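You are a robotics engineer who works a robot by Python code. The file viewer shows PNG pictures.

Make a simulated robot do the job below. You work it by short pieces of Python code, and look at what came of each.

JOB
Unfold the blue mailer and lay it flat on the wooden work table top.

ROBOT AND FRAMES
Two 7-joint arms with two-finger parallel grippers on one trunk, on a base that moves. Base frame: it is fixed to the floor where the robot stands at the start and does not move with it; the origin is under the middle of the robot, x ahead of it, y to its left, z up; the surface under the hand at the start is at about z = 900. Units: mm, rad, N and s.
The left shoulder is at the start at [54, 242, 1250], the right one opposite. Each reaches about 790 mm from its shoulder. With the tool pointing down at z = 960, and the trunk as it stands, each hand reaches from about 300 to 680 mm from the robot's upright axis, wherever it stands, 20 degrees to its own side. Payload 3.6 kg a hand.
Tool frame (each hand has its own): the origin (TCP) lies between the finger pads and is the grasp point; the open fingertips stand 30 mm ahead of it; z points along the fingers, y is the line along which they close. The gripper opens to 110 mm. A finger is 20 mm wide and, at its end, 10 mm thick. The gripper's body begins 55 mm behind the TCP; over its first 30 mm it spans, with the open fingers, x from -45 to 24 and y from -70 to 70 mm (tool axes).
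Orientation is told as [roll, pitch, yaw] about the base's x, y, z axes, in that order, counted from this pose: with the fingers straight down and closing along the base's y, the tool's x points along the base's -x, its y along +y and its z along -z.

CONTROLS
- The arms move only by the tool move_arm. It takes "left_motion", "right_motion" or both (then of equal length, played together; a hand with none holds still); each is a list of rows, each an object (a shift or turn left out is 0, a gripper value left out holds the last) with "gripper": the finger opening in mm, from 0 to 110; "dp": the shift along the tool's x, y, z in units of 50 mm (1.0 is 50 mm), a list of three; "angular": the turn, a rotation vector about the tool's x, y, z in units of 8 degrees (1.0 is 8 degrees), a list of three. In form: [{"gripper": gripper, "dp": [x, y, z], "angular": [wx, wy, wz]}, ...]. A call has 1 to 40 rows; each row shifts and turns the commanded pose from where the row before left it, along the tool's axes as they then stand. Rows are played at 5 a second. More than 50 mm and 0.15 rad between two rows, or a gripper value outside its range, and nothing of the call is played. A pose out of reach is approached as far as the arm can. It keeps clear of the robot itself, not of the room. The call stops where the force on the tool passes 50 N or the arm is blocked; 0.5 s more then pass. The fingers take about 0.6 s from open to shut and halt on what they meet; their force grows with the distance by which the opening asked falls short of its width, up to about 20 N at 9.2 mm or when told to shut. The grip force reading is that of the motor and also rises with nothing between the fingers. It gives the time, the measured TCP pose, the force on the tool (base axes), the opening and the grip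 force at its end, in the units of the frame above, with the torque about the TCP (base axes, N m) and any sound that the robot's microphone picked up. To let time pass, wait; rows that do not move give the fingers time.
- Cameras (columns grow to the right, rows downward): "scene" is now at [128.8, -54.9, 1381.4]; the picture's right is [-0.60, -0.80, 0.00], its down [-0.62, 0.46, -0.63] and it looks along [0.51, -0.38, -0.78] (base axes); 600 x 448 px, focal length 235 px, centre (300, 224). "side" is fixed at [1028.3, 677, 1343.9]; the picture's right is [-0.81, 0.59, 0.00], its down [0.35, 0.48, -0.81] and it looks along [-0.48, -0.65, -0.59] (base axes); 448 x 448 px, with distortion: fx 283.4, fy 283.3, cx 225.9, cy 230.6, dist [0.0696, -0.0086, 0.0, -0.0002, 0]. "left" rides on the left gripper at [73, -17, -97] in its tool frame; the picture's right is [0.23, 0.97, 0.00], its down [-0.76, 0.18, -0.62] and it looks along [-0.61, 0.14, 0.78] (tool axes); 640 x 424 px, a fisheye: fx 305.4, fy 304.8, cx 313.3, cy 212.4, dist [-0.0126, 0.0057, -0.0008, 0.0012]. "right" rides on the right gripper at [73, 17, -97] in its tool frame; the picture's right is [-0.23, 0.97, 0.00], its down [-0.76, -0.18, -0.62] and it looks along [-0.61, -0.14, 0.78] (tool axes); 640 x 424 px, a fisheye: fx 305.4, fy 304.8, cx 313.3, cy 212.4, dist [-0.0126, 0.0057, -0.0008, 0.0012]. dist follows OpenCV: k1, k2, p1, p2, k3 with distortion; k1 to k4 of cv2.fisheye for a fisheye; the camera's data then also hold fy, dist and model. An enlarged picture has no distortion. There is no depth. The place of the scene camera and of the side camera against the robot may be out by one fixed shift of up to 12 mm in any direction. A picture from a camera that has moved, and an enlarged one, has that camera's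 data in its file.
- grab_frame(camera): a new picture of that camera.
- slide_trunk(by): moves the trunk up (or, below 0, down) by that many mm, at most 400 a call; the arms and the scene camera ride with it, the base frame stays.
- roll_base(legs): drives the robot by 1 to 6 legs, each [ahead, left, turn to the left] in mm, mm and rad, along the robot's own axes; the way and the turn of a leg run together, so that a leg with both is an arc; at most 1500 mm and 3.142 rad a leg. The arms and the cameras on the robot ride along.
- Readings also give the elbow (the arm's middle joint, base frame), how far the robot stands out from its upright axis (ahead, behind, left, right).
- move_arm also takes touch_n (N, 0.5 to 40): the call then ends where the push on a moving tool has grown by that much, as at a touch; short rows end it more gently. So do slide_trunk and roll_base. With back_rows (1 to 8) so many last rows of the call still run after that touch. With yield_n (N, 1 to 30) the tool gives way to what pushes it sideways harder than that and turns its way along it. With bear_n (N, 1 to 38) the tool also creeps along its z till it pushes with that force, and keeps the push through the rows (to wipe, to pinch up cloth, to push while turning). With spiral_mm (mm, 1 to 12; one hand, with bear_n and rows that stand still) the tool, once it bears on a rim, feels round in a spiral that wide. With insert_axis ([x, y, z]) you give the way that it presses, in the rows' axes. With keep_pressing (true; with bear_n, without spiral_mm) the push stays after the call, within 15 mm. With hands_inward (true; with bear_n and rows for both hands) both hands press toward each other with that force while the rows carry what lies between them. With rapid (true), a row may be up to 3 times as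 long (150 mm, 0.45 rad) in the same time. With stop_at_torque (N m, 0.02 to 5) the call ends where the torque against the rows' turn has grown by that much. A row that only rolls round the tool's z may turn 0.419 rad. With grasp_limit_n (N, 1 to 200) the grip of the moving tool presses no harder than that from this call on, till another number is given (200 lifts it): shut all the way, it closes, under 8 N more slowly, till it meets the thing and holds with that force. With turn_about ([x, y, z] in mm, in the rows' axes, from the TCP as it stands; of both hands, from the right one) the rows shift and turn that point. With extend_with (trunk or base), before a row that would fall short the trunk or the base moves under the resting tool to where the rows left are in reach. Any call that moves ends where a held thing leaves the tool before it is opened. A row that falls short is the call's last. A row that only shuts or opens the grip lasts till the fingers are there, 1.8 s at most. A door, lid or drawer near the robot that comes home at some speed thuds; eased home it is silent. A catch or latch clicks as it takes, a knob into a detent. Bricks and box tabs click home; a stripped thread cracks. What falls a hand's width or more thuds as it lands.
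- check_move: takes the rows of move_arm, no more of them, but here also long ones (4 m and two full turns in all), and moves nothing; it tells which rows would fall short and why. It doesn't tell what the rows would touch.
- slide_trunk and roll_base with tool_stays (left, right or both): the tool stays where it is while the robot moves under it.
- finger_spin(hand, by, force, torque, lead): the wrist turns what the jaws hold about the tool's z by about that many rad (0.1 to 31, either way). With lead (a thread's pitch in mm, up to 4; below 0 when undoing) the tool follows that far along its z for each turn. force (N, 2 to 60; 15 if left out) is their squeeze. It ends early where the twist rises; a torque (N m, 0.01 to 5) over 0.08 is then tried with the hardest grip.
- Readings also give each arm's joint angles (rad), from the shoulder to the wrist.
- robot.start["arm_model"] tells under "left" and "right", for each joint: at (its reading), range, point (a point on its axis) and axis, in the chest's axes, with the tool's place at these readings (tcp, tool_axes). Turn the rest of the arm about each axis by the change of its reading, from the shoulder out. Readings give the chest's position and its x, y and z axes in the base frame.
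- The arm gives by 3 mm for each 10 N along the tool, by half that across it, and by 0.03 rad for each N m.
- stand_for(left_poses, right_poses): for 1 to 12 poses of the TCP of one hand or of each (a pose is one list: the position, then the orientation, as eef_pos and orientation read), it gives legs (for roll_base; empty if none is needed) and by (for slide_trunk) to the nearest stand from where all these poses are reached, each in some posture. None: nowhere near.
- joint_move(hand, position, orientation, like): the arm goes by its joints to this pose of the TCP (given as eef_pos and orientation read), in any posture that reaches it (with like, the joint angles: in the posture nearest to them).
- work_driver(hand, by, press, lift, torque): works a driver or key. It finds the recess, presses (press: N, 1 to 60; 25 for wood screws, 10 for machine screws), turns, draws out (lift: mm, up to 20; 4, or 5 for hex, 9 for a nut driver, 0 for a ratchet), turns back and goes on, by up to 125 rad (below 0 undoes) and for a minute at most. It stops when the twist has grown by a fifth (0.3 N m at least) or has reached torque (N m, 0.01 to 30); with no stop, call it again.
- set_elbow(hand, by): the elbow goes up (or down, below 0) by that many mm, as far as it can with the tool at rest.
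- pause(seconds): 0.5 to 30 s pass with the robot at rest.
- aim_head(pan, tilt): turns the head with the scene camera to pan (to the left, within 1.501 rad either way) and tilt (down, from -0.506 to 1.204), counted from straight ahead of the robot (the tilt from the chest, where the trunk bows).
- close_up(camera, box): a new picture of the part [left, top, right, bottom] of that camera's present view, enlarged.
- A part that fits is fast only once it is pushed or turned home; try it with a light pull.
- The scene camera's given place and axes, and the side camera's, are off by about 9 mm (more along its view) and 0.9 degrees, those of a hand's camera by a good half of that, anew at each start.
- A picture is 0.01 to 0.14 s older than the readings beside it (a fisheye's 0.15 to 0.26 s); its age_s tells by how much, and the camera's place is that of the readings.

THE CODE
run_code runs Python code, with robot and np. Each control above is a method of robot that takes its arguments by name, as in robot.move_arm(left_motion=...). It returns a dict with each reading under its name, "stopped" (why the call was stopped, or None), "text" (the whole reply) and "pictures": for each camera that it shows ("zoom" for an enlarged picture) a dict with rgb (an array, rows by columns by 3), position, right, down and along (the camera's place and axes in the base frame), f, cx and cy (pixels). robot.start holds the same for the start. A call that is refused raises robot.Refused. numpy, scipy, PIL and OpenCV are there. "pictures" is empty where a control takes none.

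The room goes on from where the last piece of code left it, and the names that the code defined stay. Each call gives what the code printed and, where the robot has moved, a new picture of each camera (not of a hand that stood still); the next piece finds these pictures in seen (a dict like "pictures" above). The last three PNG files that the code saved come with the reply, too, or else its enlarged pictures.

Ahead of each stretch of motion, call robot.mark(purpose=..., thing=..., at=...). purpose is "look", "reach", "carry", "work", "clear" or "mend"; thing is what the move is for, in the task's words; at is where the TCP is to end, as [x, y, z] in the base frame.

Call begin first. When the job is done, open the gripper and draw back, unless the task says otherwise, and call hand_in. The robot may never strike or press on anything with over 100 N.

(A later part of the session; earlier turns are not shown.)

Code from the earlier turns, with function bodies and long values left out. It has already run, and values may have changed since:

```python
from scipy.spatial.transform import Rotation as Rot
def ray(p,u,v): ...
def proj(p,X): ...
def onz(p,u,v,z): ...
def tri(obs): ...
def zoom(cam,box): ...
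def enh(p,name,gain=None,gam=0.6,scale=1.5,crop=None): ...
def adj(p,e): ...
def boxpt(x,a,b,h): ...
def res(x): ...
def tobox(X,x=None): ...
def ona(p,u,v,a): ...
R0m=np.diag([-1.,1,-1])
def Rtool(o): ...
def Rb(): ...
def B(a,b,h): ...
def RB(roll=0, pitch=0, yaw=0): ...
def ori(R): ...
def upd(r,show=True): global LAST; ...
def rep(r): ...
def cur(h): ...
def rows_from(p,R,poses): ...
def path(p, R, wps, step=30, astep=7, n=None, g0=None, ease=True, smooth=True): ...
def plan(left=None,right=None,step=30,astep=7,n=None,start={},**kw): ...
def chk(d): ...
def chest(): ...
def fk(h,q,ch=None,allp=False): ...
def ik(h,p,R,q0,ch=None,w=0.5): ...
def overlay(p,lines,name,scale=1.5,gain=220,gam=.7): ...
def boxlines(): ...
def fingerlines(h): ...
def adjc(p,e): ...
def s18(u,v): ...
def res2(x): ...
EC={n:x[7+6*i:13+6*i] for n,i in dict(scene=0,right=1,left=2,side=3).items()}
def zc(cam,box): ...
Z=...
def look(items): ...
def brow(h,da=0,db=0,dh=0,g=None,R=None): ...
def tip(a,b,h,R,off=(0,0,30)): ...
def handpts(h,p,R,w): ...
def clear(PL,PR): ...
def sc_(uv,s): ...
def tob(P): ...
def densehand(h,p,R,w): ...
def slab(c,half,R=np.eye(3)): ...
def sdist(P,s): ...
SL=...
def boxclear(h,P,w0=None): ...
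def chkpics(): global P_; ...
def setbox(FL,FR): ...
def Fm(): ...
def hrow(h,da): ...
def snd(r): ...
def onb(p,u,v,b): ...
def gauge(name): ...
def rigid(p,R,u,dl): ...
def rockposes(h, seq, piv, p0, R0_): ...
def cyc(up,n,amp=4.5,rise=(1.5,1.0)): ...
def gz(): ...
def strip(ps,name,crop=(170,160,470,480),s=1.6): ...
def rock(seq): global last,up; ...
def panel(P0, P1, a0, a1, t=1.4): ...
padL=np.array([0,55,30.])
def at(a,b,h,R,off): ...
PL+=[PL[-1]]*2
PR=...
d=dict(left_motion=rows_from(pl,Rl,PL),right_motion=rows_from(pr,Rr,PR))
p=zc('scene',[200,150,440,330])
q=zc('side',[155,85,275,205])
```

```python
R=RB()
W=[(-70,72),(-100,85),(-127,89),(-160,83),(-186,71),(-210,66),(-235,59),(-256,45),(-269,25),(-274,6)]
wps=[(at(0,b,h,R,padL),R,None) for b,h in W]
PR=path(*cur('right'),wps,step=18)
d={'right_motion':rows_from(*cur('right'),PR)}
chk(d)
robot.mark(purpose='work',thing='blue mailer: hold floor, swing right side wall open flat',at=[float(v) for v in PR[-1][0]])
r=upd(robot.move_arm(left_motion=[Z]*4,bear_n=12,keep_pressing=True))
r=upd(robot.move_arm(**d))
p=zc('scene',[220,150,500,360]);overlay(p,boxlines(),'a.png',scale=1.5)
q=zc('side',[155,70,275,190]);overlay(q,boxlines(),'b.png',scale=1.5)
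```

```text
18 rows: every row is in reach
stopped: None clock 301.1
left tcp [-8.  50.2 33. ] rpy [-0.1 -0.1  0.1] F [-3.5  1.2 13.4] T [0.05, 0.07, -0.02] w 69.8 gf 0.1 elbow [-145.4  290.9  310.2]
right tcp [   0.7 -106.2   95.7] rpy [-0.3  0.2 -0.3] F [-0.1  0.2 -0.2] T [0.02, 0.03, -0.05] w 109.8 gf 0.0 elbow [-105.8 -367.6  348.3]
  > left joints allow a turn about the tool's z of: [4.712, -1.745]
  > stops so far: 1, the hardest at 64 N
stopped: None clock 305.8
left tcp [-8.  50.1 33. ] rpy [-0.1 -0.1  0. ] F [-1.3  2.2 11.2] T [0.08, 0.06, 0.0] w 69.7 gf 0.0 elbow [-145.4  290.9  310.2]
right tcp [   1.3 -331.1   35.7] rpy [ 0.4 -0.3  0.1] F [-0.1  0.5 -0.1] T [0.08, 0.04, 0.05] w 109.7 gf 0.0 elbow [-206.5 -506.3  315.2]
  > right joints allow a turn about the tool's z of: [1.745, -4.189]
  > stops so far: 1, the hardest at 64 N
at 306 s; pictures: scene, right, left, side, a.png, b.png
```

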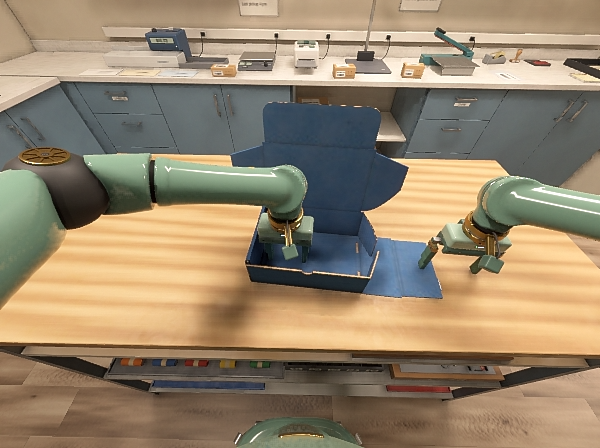

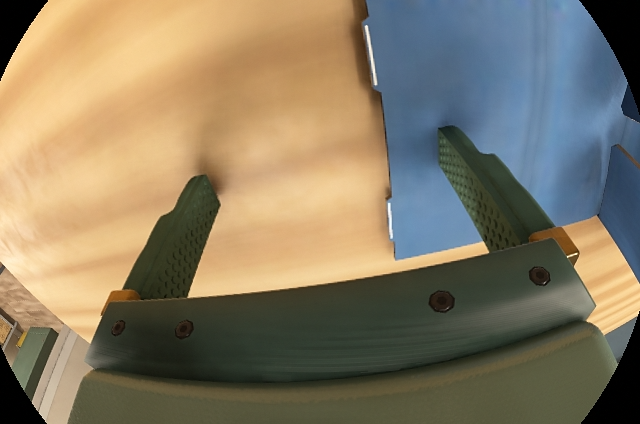

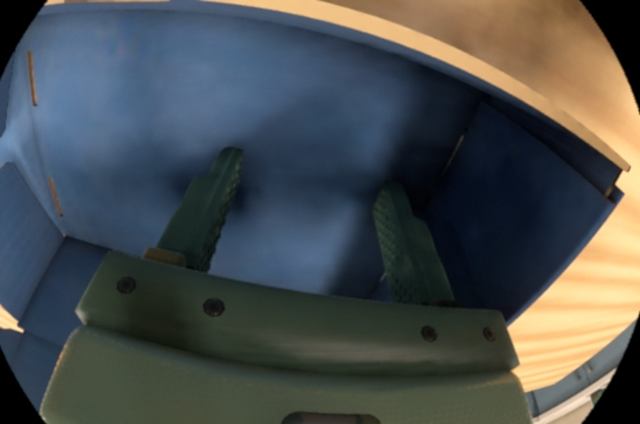

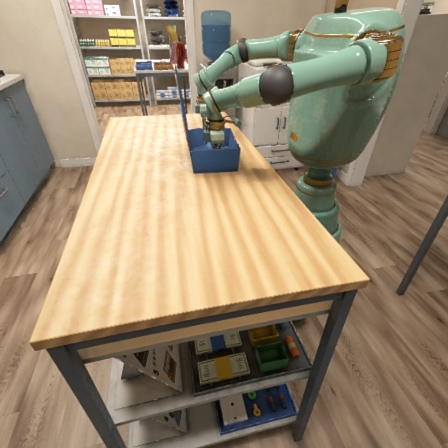

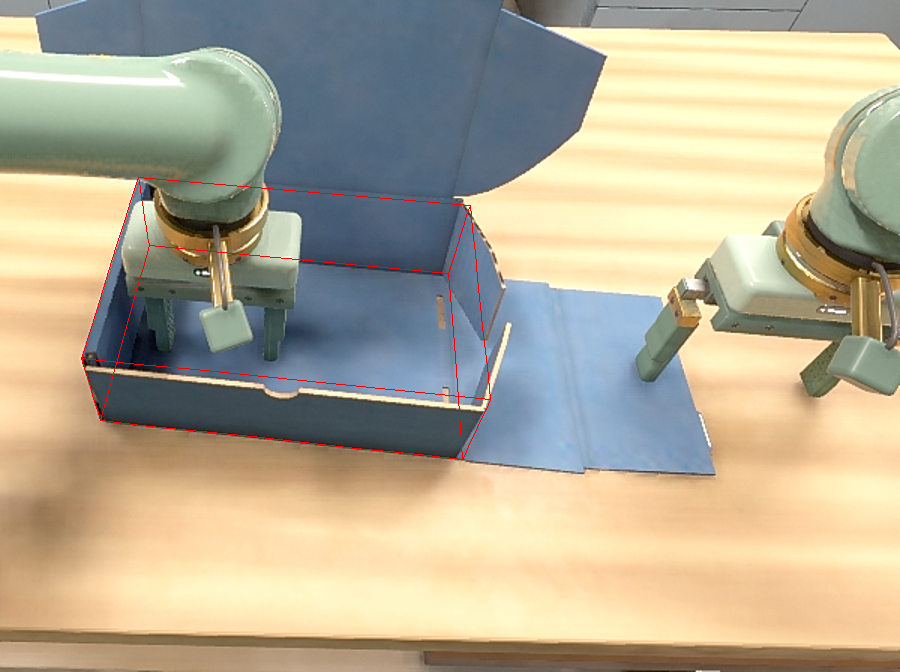

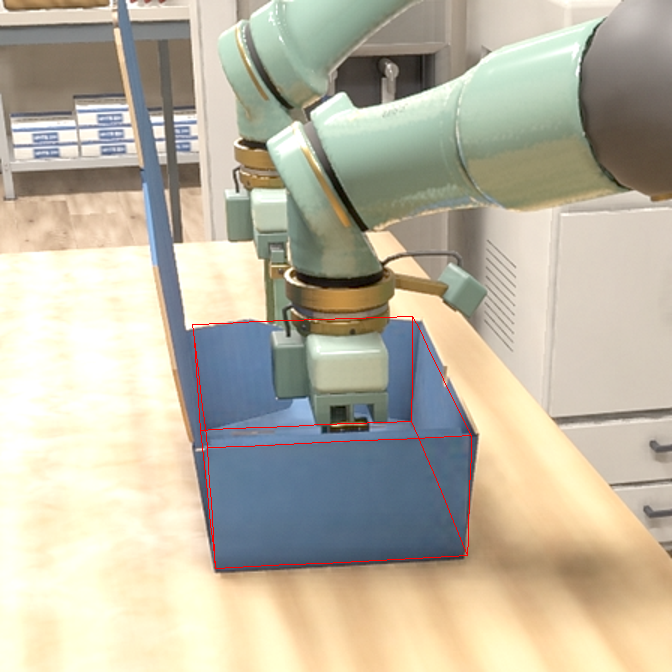

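```python
for k in ['rw','rin','rear']: SL.pop(k,None)
SL['rears']=slab((0,-137,42),(88,18,44))
SL['rflat']=slab((0,-210,2),(83,85,2))
pl,Rl=cur('left');pl2=pl+[0,0,18]
R=RB()
wl=[(B(-6,54,85),R,62),(B(-3,75,122),R,48),(B(0,108,130),R,34),(B(0,122.5,118),R,30),(B(0,122.5,85),R,30)]
wr=[(B(0,-328,75),R,110),(B(0,-290,125),R,110),(B(-2,-200,138),R,110),(B(-5,-70,136),R,110),(B(-6,-24,110),R,110),(B(-6,-20,41),R,110)]
n=20
PL=path(pl2,Rl,wl,n=14,g0=70);PL+= [PL[-1]]*(n-14)
PR=path(*cur('right'),wr,n=n,g0=110)
print(clear(PL,PR)[:,0].round())
boxclear('left',PL);boxclear('right',PR)
d={'left_motion':rows_from(pl2,Rl,PL),'right_motion':rows_from(*cur('right'),PR)}
chk(d)
p=zc('left',[400,80,630,330]);enh(p,'a.png',gain=90,scale=1.5)
p=zc('scene',[235,200,305,290]);overlay(p,boxlines(),'b.png',scale=1.5)
```

```text
[247. 246. 242. 230. 217. 205. 189. 177. 165. 153. 133. 109.  84.  61.  36.  18.  13.  14.  21.  19.]
left lw 17 | lw 17 | lw 17 | lw 17 | lw 17 | lw 12 | lw 11 | lw 14 | lw 16 | lw 13 | lw 9 | lw 9 | lw 9 | lw 9 | lw 9 | lw 9 | lw 9 | lw 9 | lw 9 | lw 9
right rflat 11 | rflat 31 | rflat 54 | rflat 77 | rears 71 | rears 52 | rears 32 | rears 21 | rears 22 | rears 22 | rears 36 | rears 30 | rears 21 | rears 20 | rears 15 | rears 27 | rears 28 | rears 28 | floor 20 | floor 9
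20 rows: every row is in reach
at 306 s; pictures: scene, side, a.png, b.png
```

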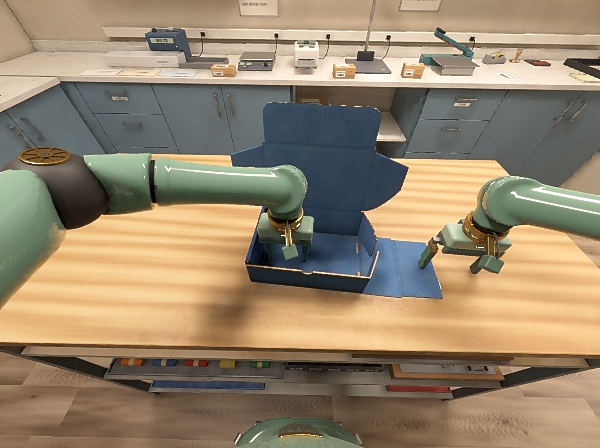

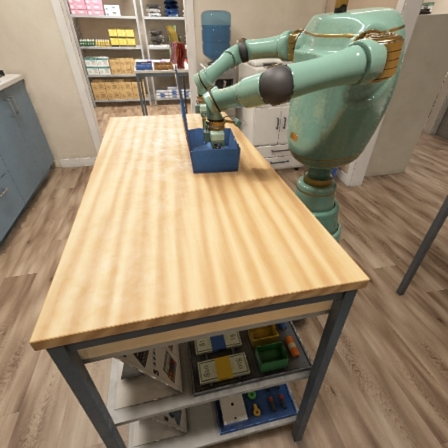

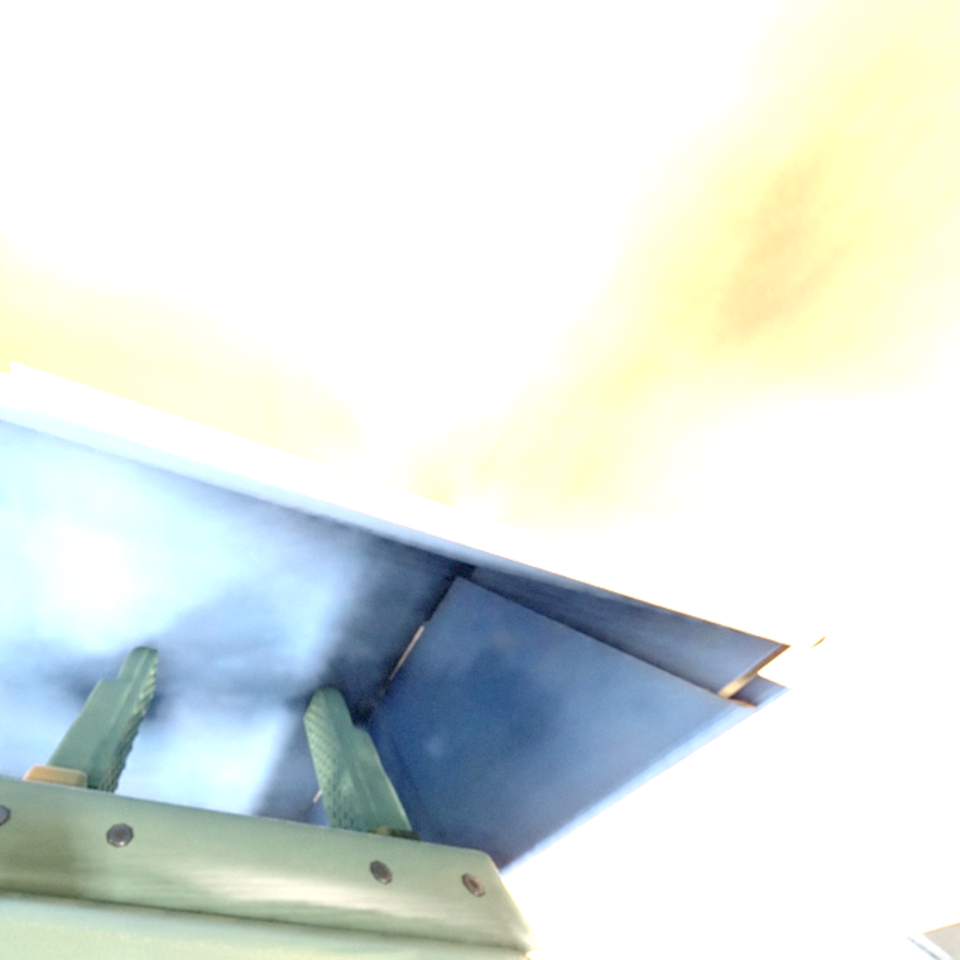

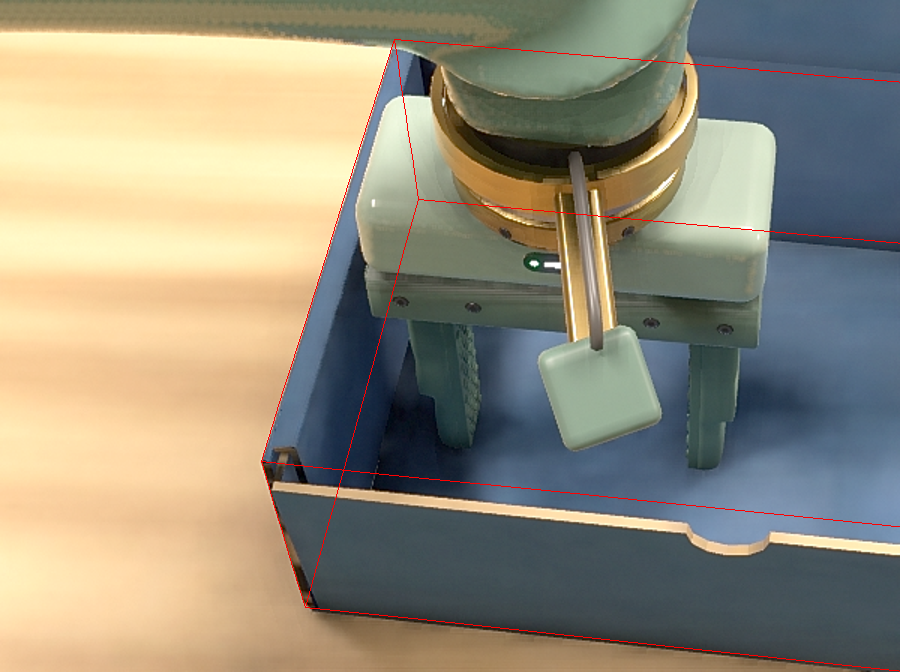

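```python
robot.mark(purpose='reach',thing='blue mailer: left double wall, other hand on the floor',at=[float(v) for v in B(0,122.5,85)])
r=upd(robot.move_arm(left_motion=[brow('left',dh=7)]*2+[brow('left',dh=4)]),show=False)
wl=[(B(-6,53,88),R,62),(B(-3,75,126),R,48),(B(0,108,132),R,34),(B(0,122.5,118),R,30),(B(0,122.5,85),R,30)]
wr=[(B(0,-328,75),R,110),(B(0,-290,125),R,110),(B(-2,-200,140),R,110),(B(-5,-75,138),R,110),(B(-6,-35,112),R,110),(B(-6,-32,41),R,110)]
n=19
PL=path(*cur('left'),wl,n=14,g0=70);PL+= [PL[-1]]*(n-14)
PR=path(*cur('right'),wr,n=n,g0=110)
c=clear(PL,PR)[:,0];print(c.round())
boxclear('left',PL);boxclear('right',PR)
d={'left_motion':rows_from(*cur('left'),PL),'right_motion':rows_from(*cur('right'),PR)}
assert c.min()>18
r=upd(robot.move_arm(**d))
p=zc('scene',[220,150,500,360]);overlay(p,boxlines(),'a.png',scale=1.5)
q=zc('side',[165,95,265,195]);overlay(q,boxlines(),'b.png',scale=1.5)
```

```text
[247. 246. 241. 226. 211. 197. 181. 167. 156. 143. 124.  98.  74.  49.  28.  22.  22.  32.  31.]
left lw 16 | lw 17 | lw 17 | lw 18 | lw 20 | lw 15 | lw 14 | lw 16 | lw 18 | lw 15 | lw 9 | lw 9 | lw 9 | lw 9 | lw 9 | lw 9 | lw 9 | lw 9 | lw 9
right rflat 11 | rflat 32 | rflat 55 | rflat 78 | rears 69 | rears 49 | rears 29 | rears 24 | rears 24 | rears 27 | rears 43 | rears 25 | rears 22 | rears 19 | rears 16 | rears 19 | rears 16 | rears 17 | floor 9
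stopped: None clock 311.7
left tcp [ -0.3 118.9  85.5] rpy [0.1 0.2 0.1] F [-0.1 -0.   0.4] T [0.02, -0.01, 0.01] w 29.9 gf 0.0 elbow [-160.1  353.7  340. ]
right tcp [ -9.7 -29.2  42.7] rpy [-0.1  0.2  0.2] F [-0.1 -0.2  0.4] T [-0.04, -0.02, 0.01] w 109.8 gf 0.0 elbow [ -92.5 -297.5  312.1]
  > left joints allow a turn about the tool's z of: [5.061, -1.92]
  > right joints allow a turn about the tool's z of: [1.571, -5.061]
  > stops so far: 1, the hardest at 64 N
at 312 s; pictures: scene, right, left, side, a.png, b.png
```

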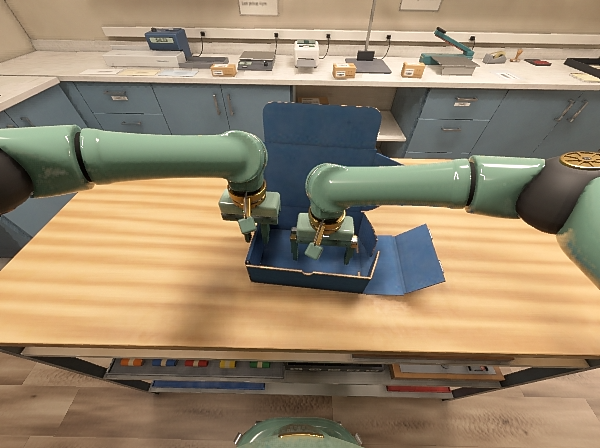

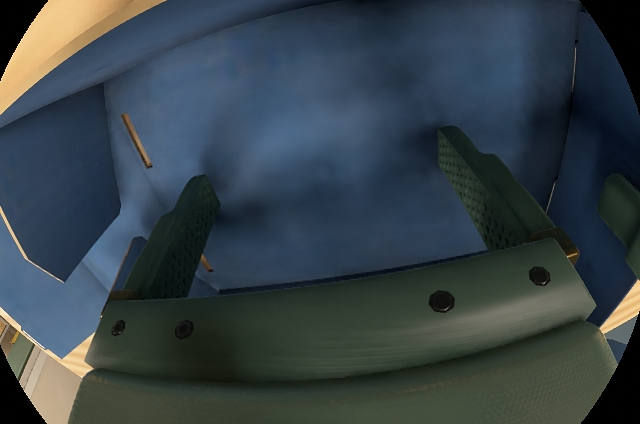

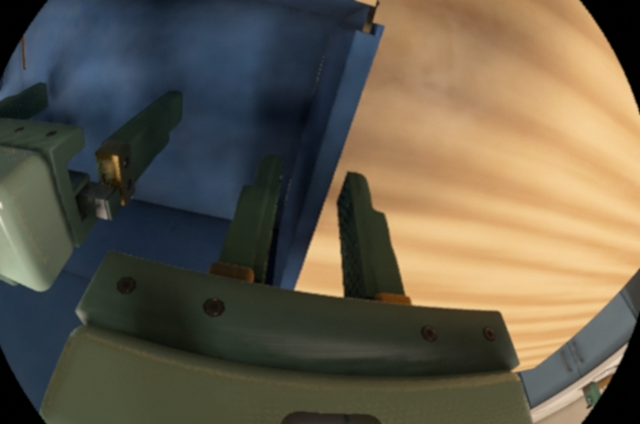

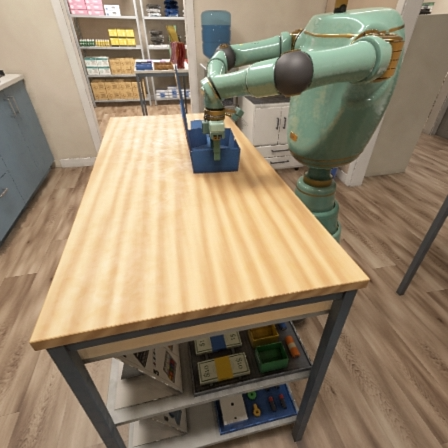

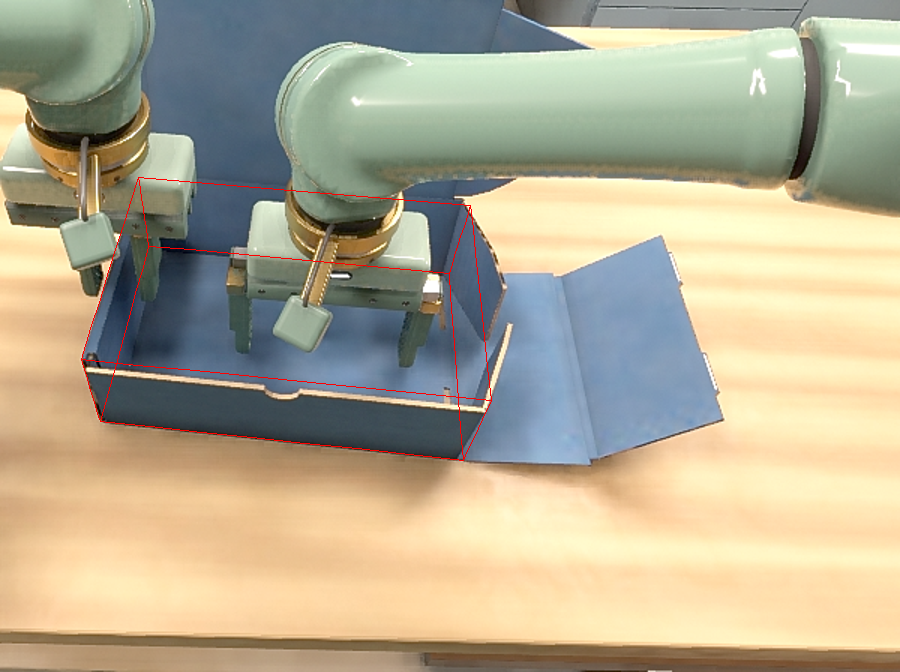

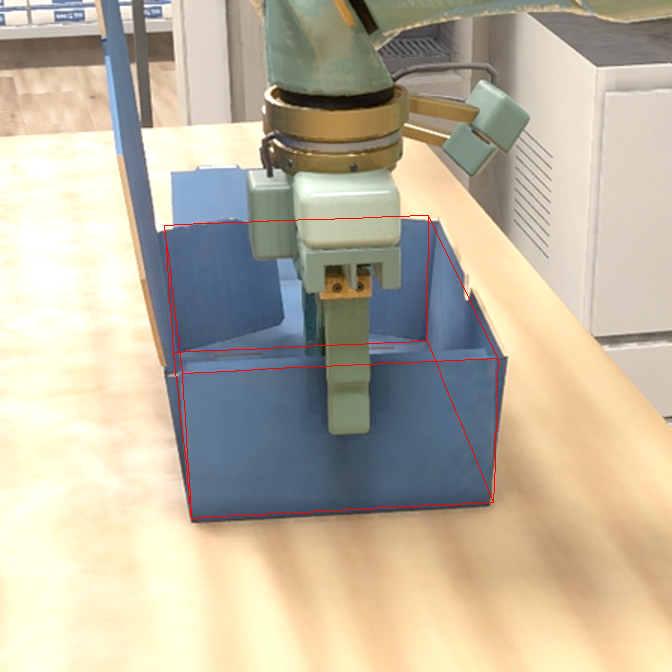

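```python
p=zc('scene',[355,215,455,305]);enh(p,'a.png',gain=230,gam=.8,scale=1.5);ps=p
print(p['rgb'].shape)
q=zc('side',[180,105,240,150]);enh(q,'b.png',gain=255,gam=1,scale=1.5);qs=q
```

```text
(448, 600, 3)
at 312 s; pictures: a.png, b.png
```

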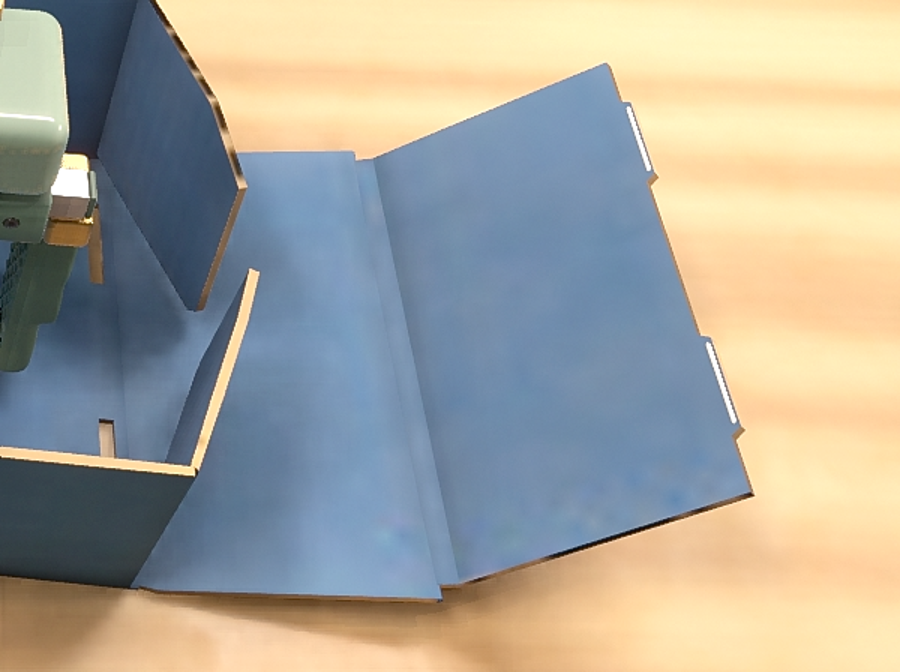

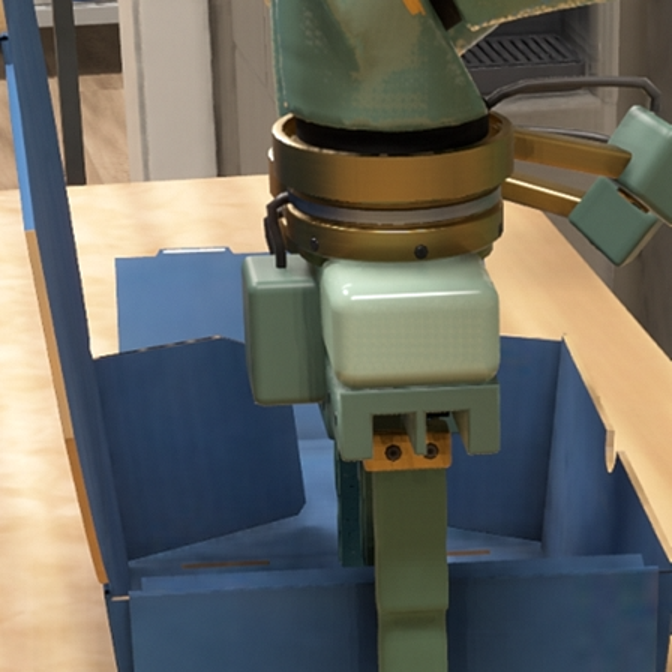

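```python
def A_(p,uv,a,s=1.5): return ona(p,*sc_(uv,s),a)
P0=A_(ps,(138,587),-83);P1=A_(ps,(440,598),-83);P2=A_(ps,(457,583),-79);P3=A_(ps,(752,492),-79)
Q1=A_(ps,(353,151),83);Q2=A_(ps,(373,159),79);Q3=A_(ps,(607,63),79)
for x in(P0,P1,P2,P3,Q1,Q2,Q3):print(x.round(1))
def ang(a,b): return np.degrees(np.arctan2(b[2]-a[2],abs(b[1]-a[1]))).round(1),np.hypot(b[2]-a[2],b[1]-a[1]).round(1)
print(ang(P0,P1),ang(P2,P3),ang(Q2,Q3))
X,e=tri([(ps,*sc_((607,63),1.5)),(qs,*sc_((116,258),1.5))]);print(tobox(X),e)
X,e=tri([(ps,*sc_((215,100),1.5)),(qs,*sc_((218,337),1.5))]);print(tobox(X),e)
```

```text
[ -83.  -125.7   -0.3]
[ -83.  -208.4   12.8]
[ -79.  -213.1   15.2]
[ -79.  -265.2   80.1]
[  83.  -208.3   12.2]
[  79.  -214.1   13.6]
[  79.  -270.2   70.8]
(np.float64(9.0), np.float64(83.7)) (np.float64(51.3), np.float64(83.3)) (np.float64(45.6), np.float64(80.1))
[  74.3 -267.2   75.4] [0.2 0.2]
[  40.4 -140.8   79.4] [0.1 0.1]
at 312 s; pictures: none, as the robot has not moved
```

```python
robot.mark(purpose='work',thing='blue mailer: hold floor, pull left wall tabs out of their slots',at=[float(v) for v in B(0,122.5,95)])
r=upd(robot.move_arm(right_motion=[Z]*4,bear_n=35,keep_pressing=True))
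p0=B(0,122.5,85);piv=B(0,122.5,76);R0_=RB()
p=zc('right',[500,10,630,250]);enh(p,'a.png',gain=110,scale=1.3)
pl=seen['left'] if False else None
g=robot.grab_frame(camera='left')['pictures']['left'];g=adjc(g,EC['left'])
overlay(g,[[B(-79,b,82),B(79,b,82)] for b in(117.5,127.5)],'b.png',scale=2,gain=160)
```

```text
stopped: None clock 312.8
left tcp [ -1.9 119.6  86.9] rpy [0.1 0.1 0.1] F [ 0.5 -0.3  0.9] T [-0.04, 0.03, 0.05] w 29.9 gf 0.0 elbow [-160.1  353.7  340. ]
right tcp [ -8.7 -29.   32.4] rpy [ 0.  -0.3  0.2] F [-0.4 -1.9 31.7] T [-0.2, 0.11, -0.01] w 109.0 gf 0.1 elbow [ -93.2 -296.1  304.2]
  > right joints allow a turn about the tool's z of: [1.222, -4.887]
  > stops so far: 1, the hardest at 64 N
at 313 s; pictures: scene, right, side, a.png, b.png
```

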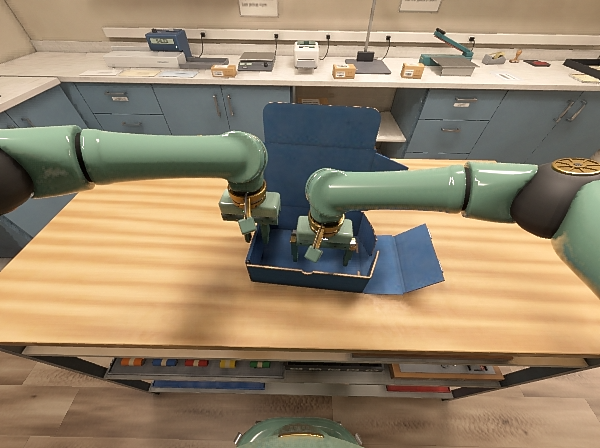

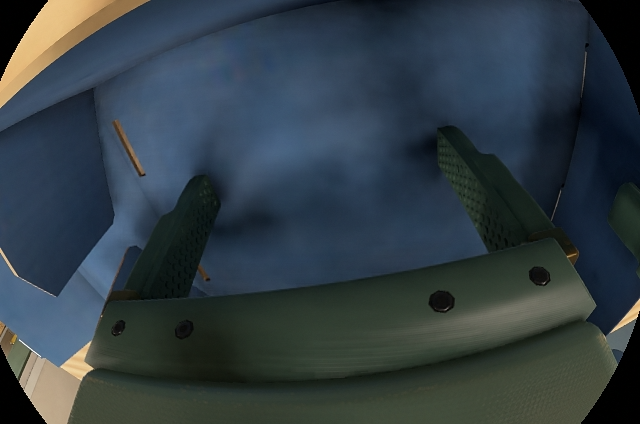

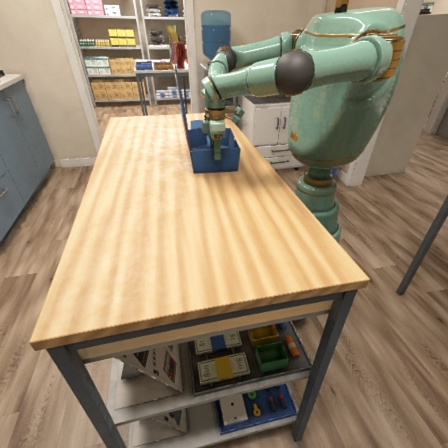

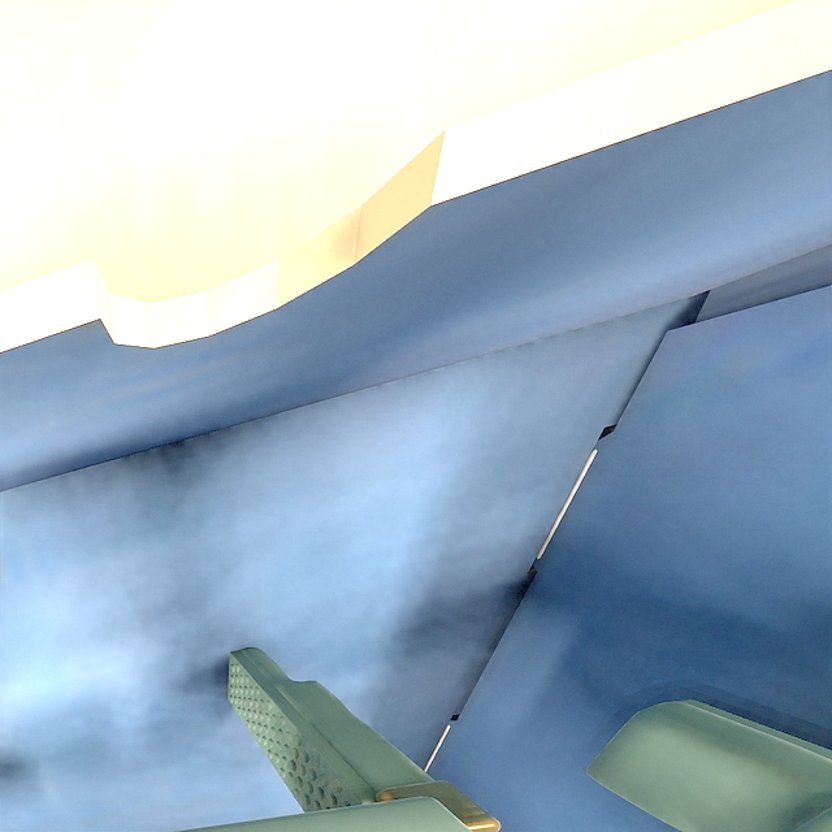

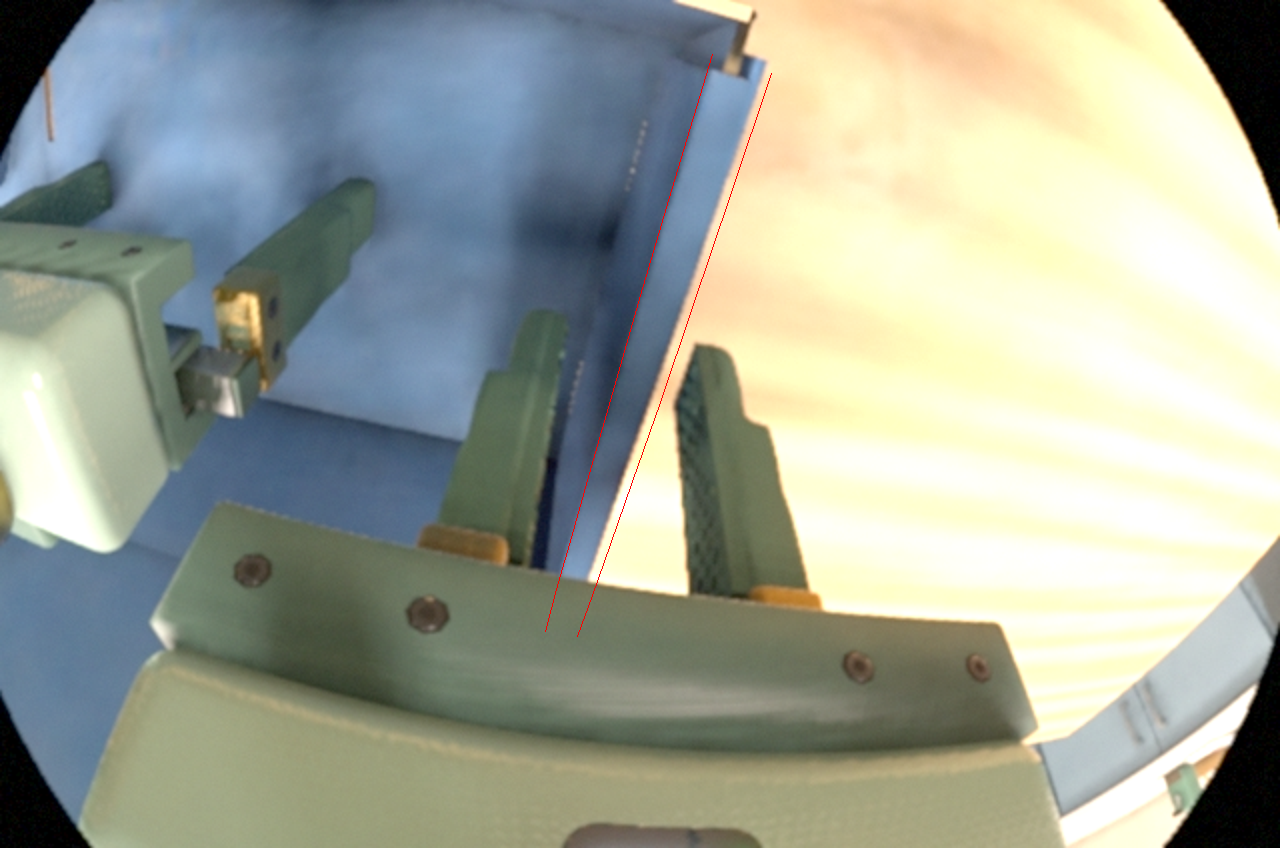

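```python
p0=B(0,122,85);piv=B(0,122,76);R0_=RB()
def rockL(seq,start=None,**kw):
    P=rockposes('left',seq,piv,p0,R0_)
    s=start or cur('left')
    r=robot.move_arm(left_motion=rows_from(*s,P),**kw);upd(r);print(snd(r))
    return (P[-1][0],P[-1][1])
cmd=rockL([(-4,0,16),(-4,0,0),(-4,2.5,0),(-4.5,5,0),(-5,7,0)],grasp_limit_n=200)
p=zc('right',[540,20,610,220]);enh(p,'a.png',gain=110,scale=1.3)
```

```text
stopped: None clock 314.5
left tcp [  0.1 122.6  84.2] rpy [-4.3 -0.1 -0.3] F [ -1.5  -9.4 -14.9] T [0.43, -0.2, -0.19] w 10.6 gf 19.8 elbow [-170.2  369.5  332.2]
right tcp [ -7.9 -28.4  32.4] rpy [-0.1 -0.2  0.1] F [-1.   1.6 34.4] T [-0.31, 0.07, -0.07] w 109.6 gf 0.1 elbow [ -89.1 -295.6  304.8]
  > left joints allow a turn about the tool's z of: [4.712, -1.92]
  > stops so far: 1, the hardest at 64 N
[]
at 314 s; pictures: scene, left, side, a.png
```

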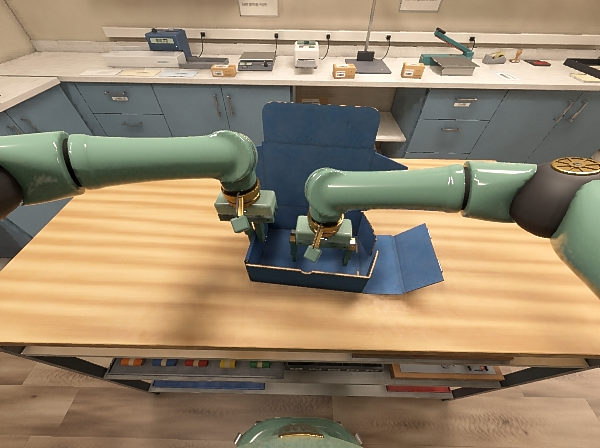

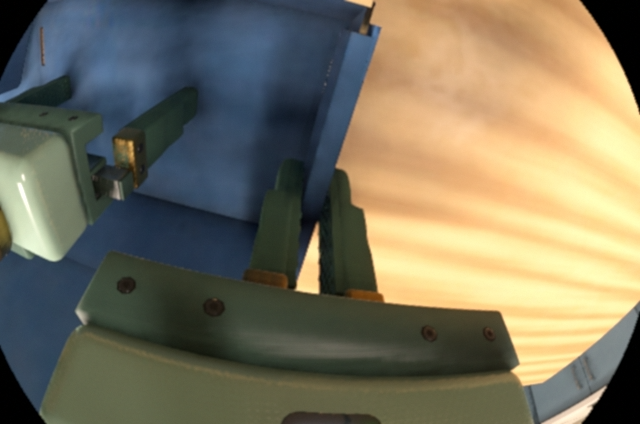

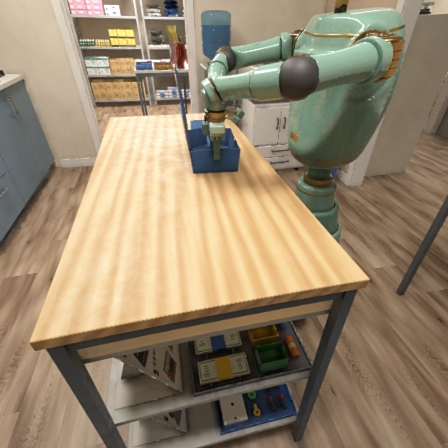

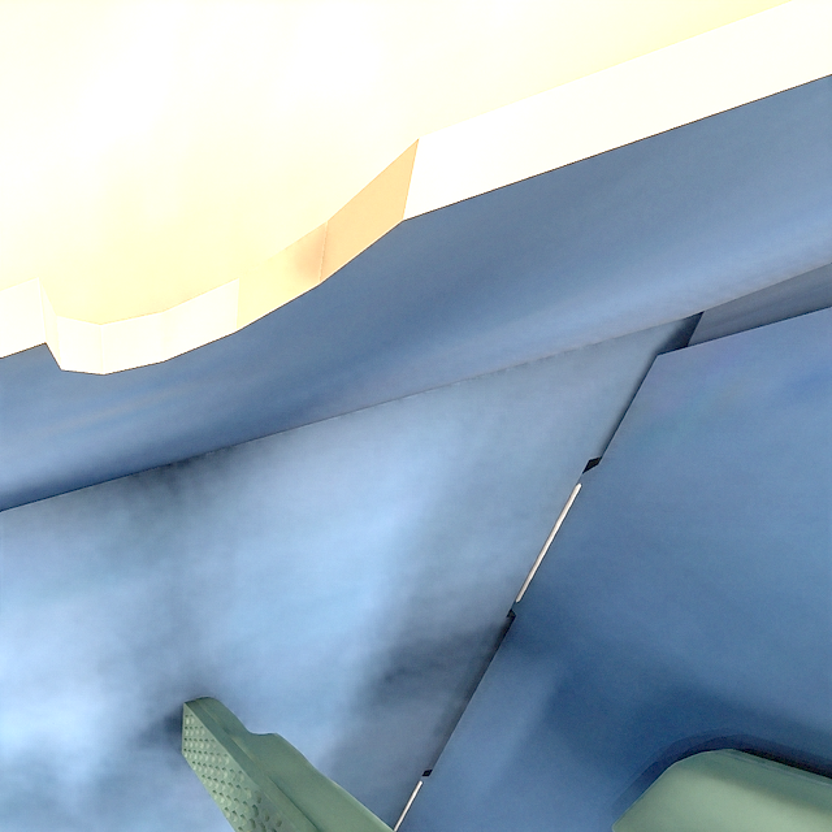

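```python
s,up=cyc(7,4,amp=6,rise=(.8,.6));s=[(-a,b,c) for a,b,c in s]
cmd=rockL(s,start=cmd)
p=zc('right',[545,35,605,130]);enh(p,'a.png',gain=110,scale=1.3)
```

```text
stopped: None clock 319.6
left tcp [ -0.1 124.6  91.3] rpy [-5.4  0.2 -0.4] F [ -1.5  -3.5 -12.5] T [0.48, 0.14, -0.08] w 10.6 gf 20.0 elbow [-169.3  369.2  334.4]
right tcp [ -6.4 -26.9  32.9] rpy [-0.1 -0.3  0. ] F [ 1.1  3.1 33.8] T [-0.16, 0.11, 0.0] w 109.6 gf 0.2 elbow [ -90.8 -292.4  304.9]
  > left joints allow a turn about the tool's z of: [4.712, -2.094]
  > stops so far: 1, the hardest at 64 N
[]
at 320 s; pictures: scene, left, side, a.png
```

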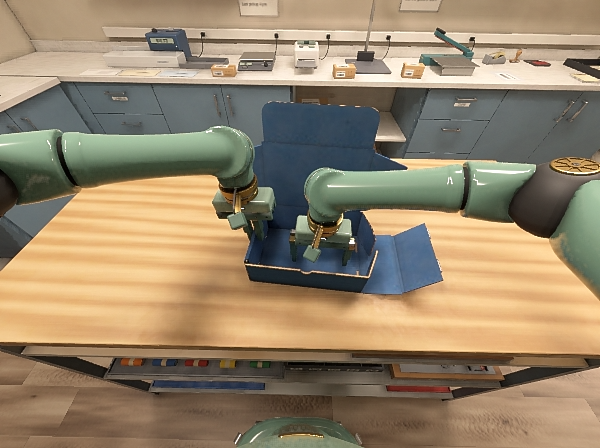

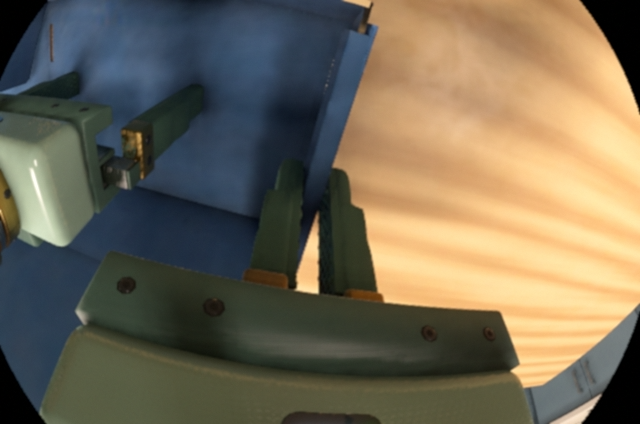

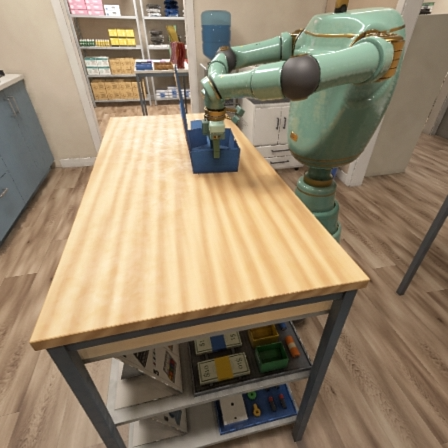

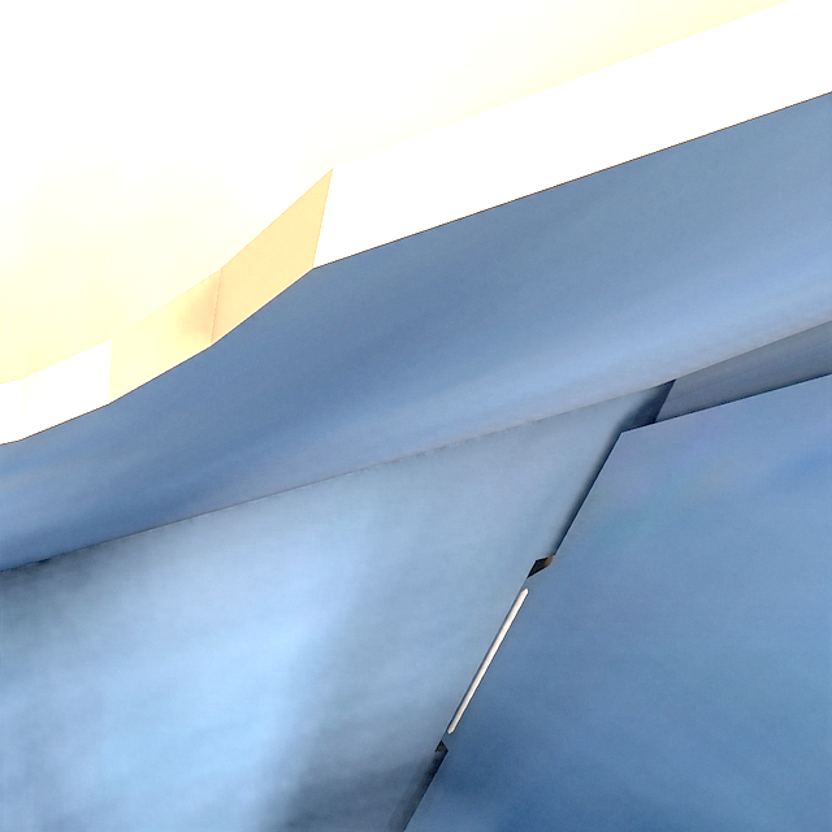

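```python
p=zc('right',[572,58,598,112]);enh(p,'a.png',gain=110,scale=1.3);print(p['f'],p['rgb'].shape)
p2=zc('right',[548,180,572,226]);enh(p2,'b.png',gain=110,scale=1.3)
```

```text
1615.0 (640, 640, 3)
at 320 s; pictures: a.png, b.png
```

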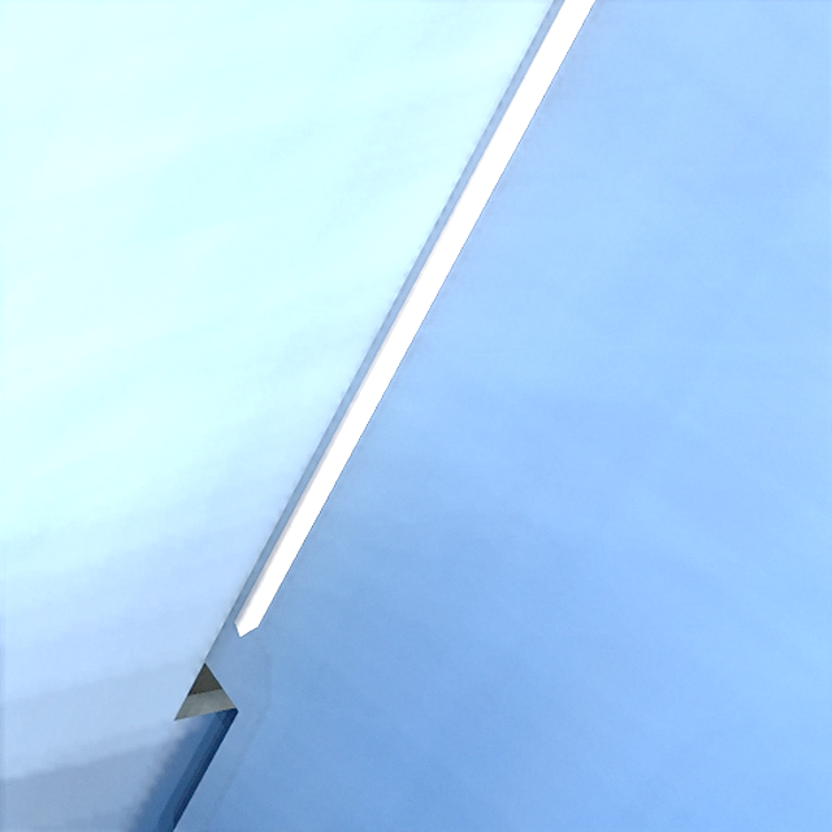

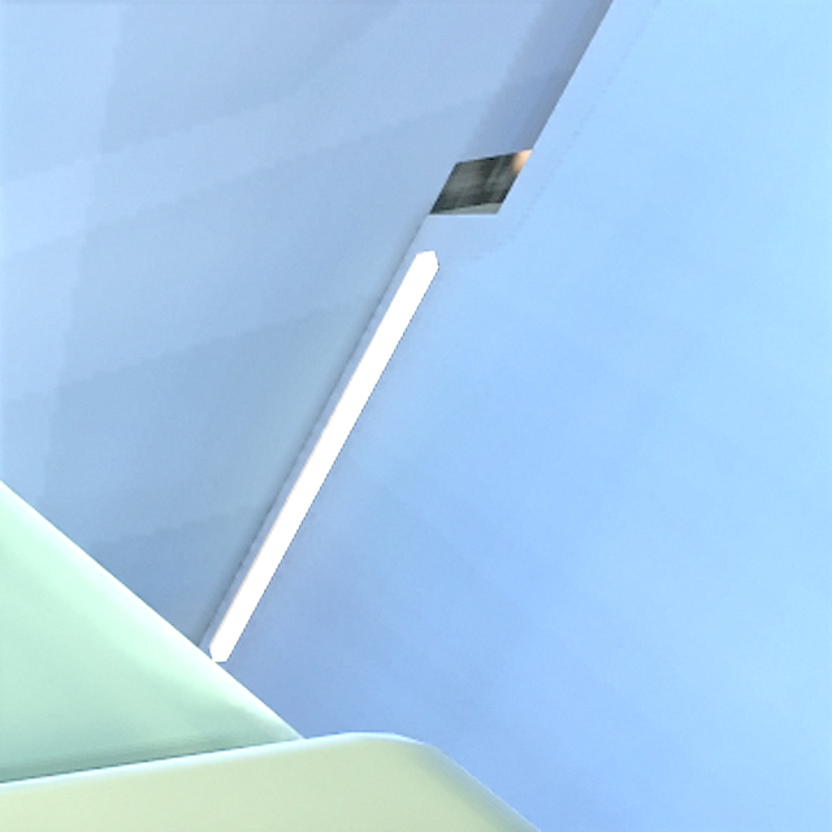

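```python
s,up=cyc(up,3,amp=6,rise=(.8,.6));s=[(-a,b,c) for a,b,c in s]
cmd=rockL(s,start=cmd)
p=zc('right',[568,45,598,105]);enh(p,'a.png',gain=130,scale=1.3)
```

```text
stopped: None clock 323.5
left tcp [ -0.6 125.2  96.2] rpy [-5.4  0.  -0.2] F [ -3.   -4.1 -13.7] T [0.32, 0.09, -0.16] w 9.9 gf 20.4 elbow [-171.4  368.4  336.3]
right tcp [ -6.5 -26.7  32.9] rpy [-0.1 -0.3  0.1] F [ 0.1  3.2 34.5] T [-0.04, 0.03, 0.06] w 109.6 gf 0.0 elbow [ -90.8 -292.4  304.9]
  > left joints allow a turn about the tool's z of: [4.712, -2.094]
  > stops so far: 1, the hardest at 64 N
[]
at 323 s; pictures: scene, left, side, a.png
```

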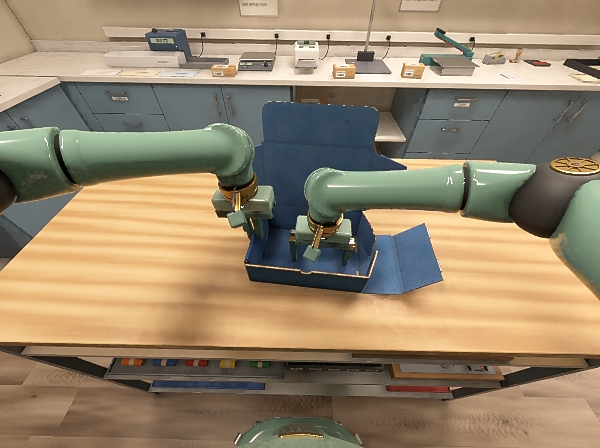

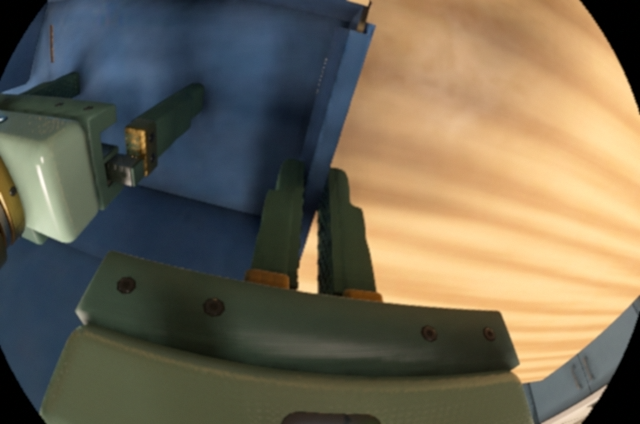

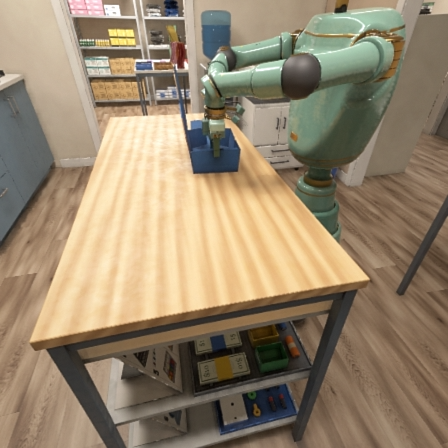

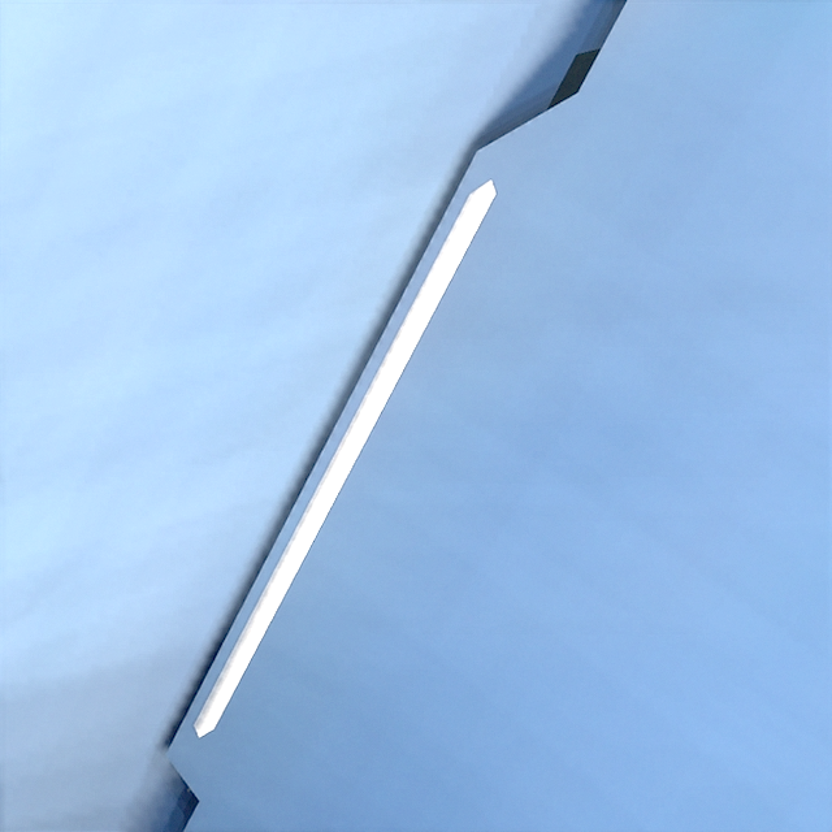

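```python
p=zc('scene',[235,215,395,305]);ps=p;overlay(p,boxlines(),'a.png',scale=2,gain=230,gam=.8)
q=zc('side',[180,110,250,180]);qs=q;overlay(q,boxlines(),'b.png',scale=2,gain=255,gam=1)
```

```text
at 323 s; pictures: a.png, b.png
```

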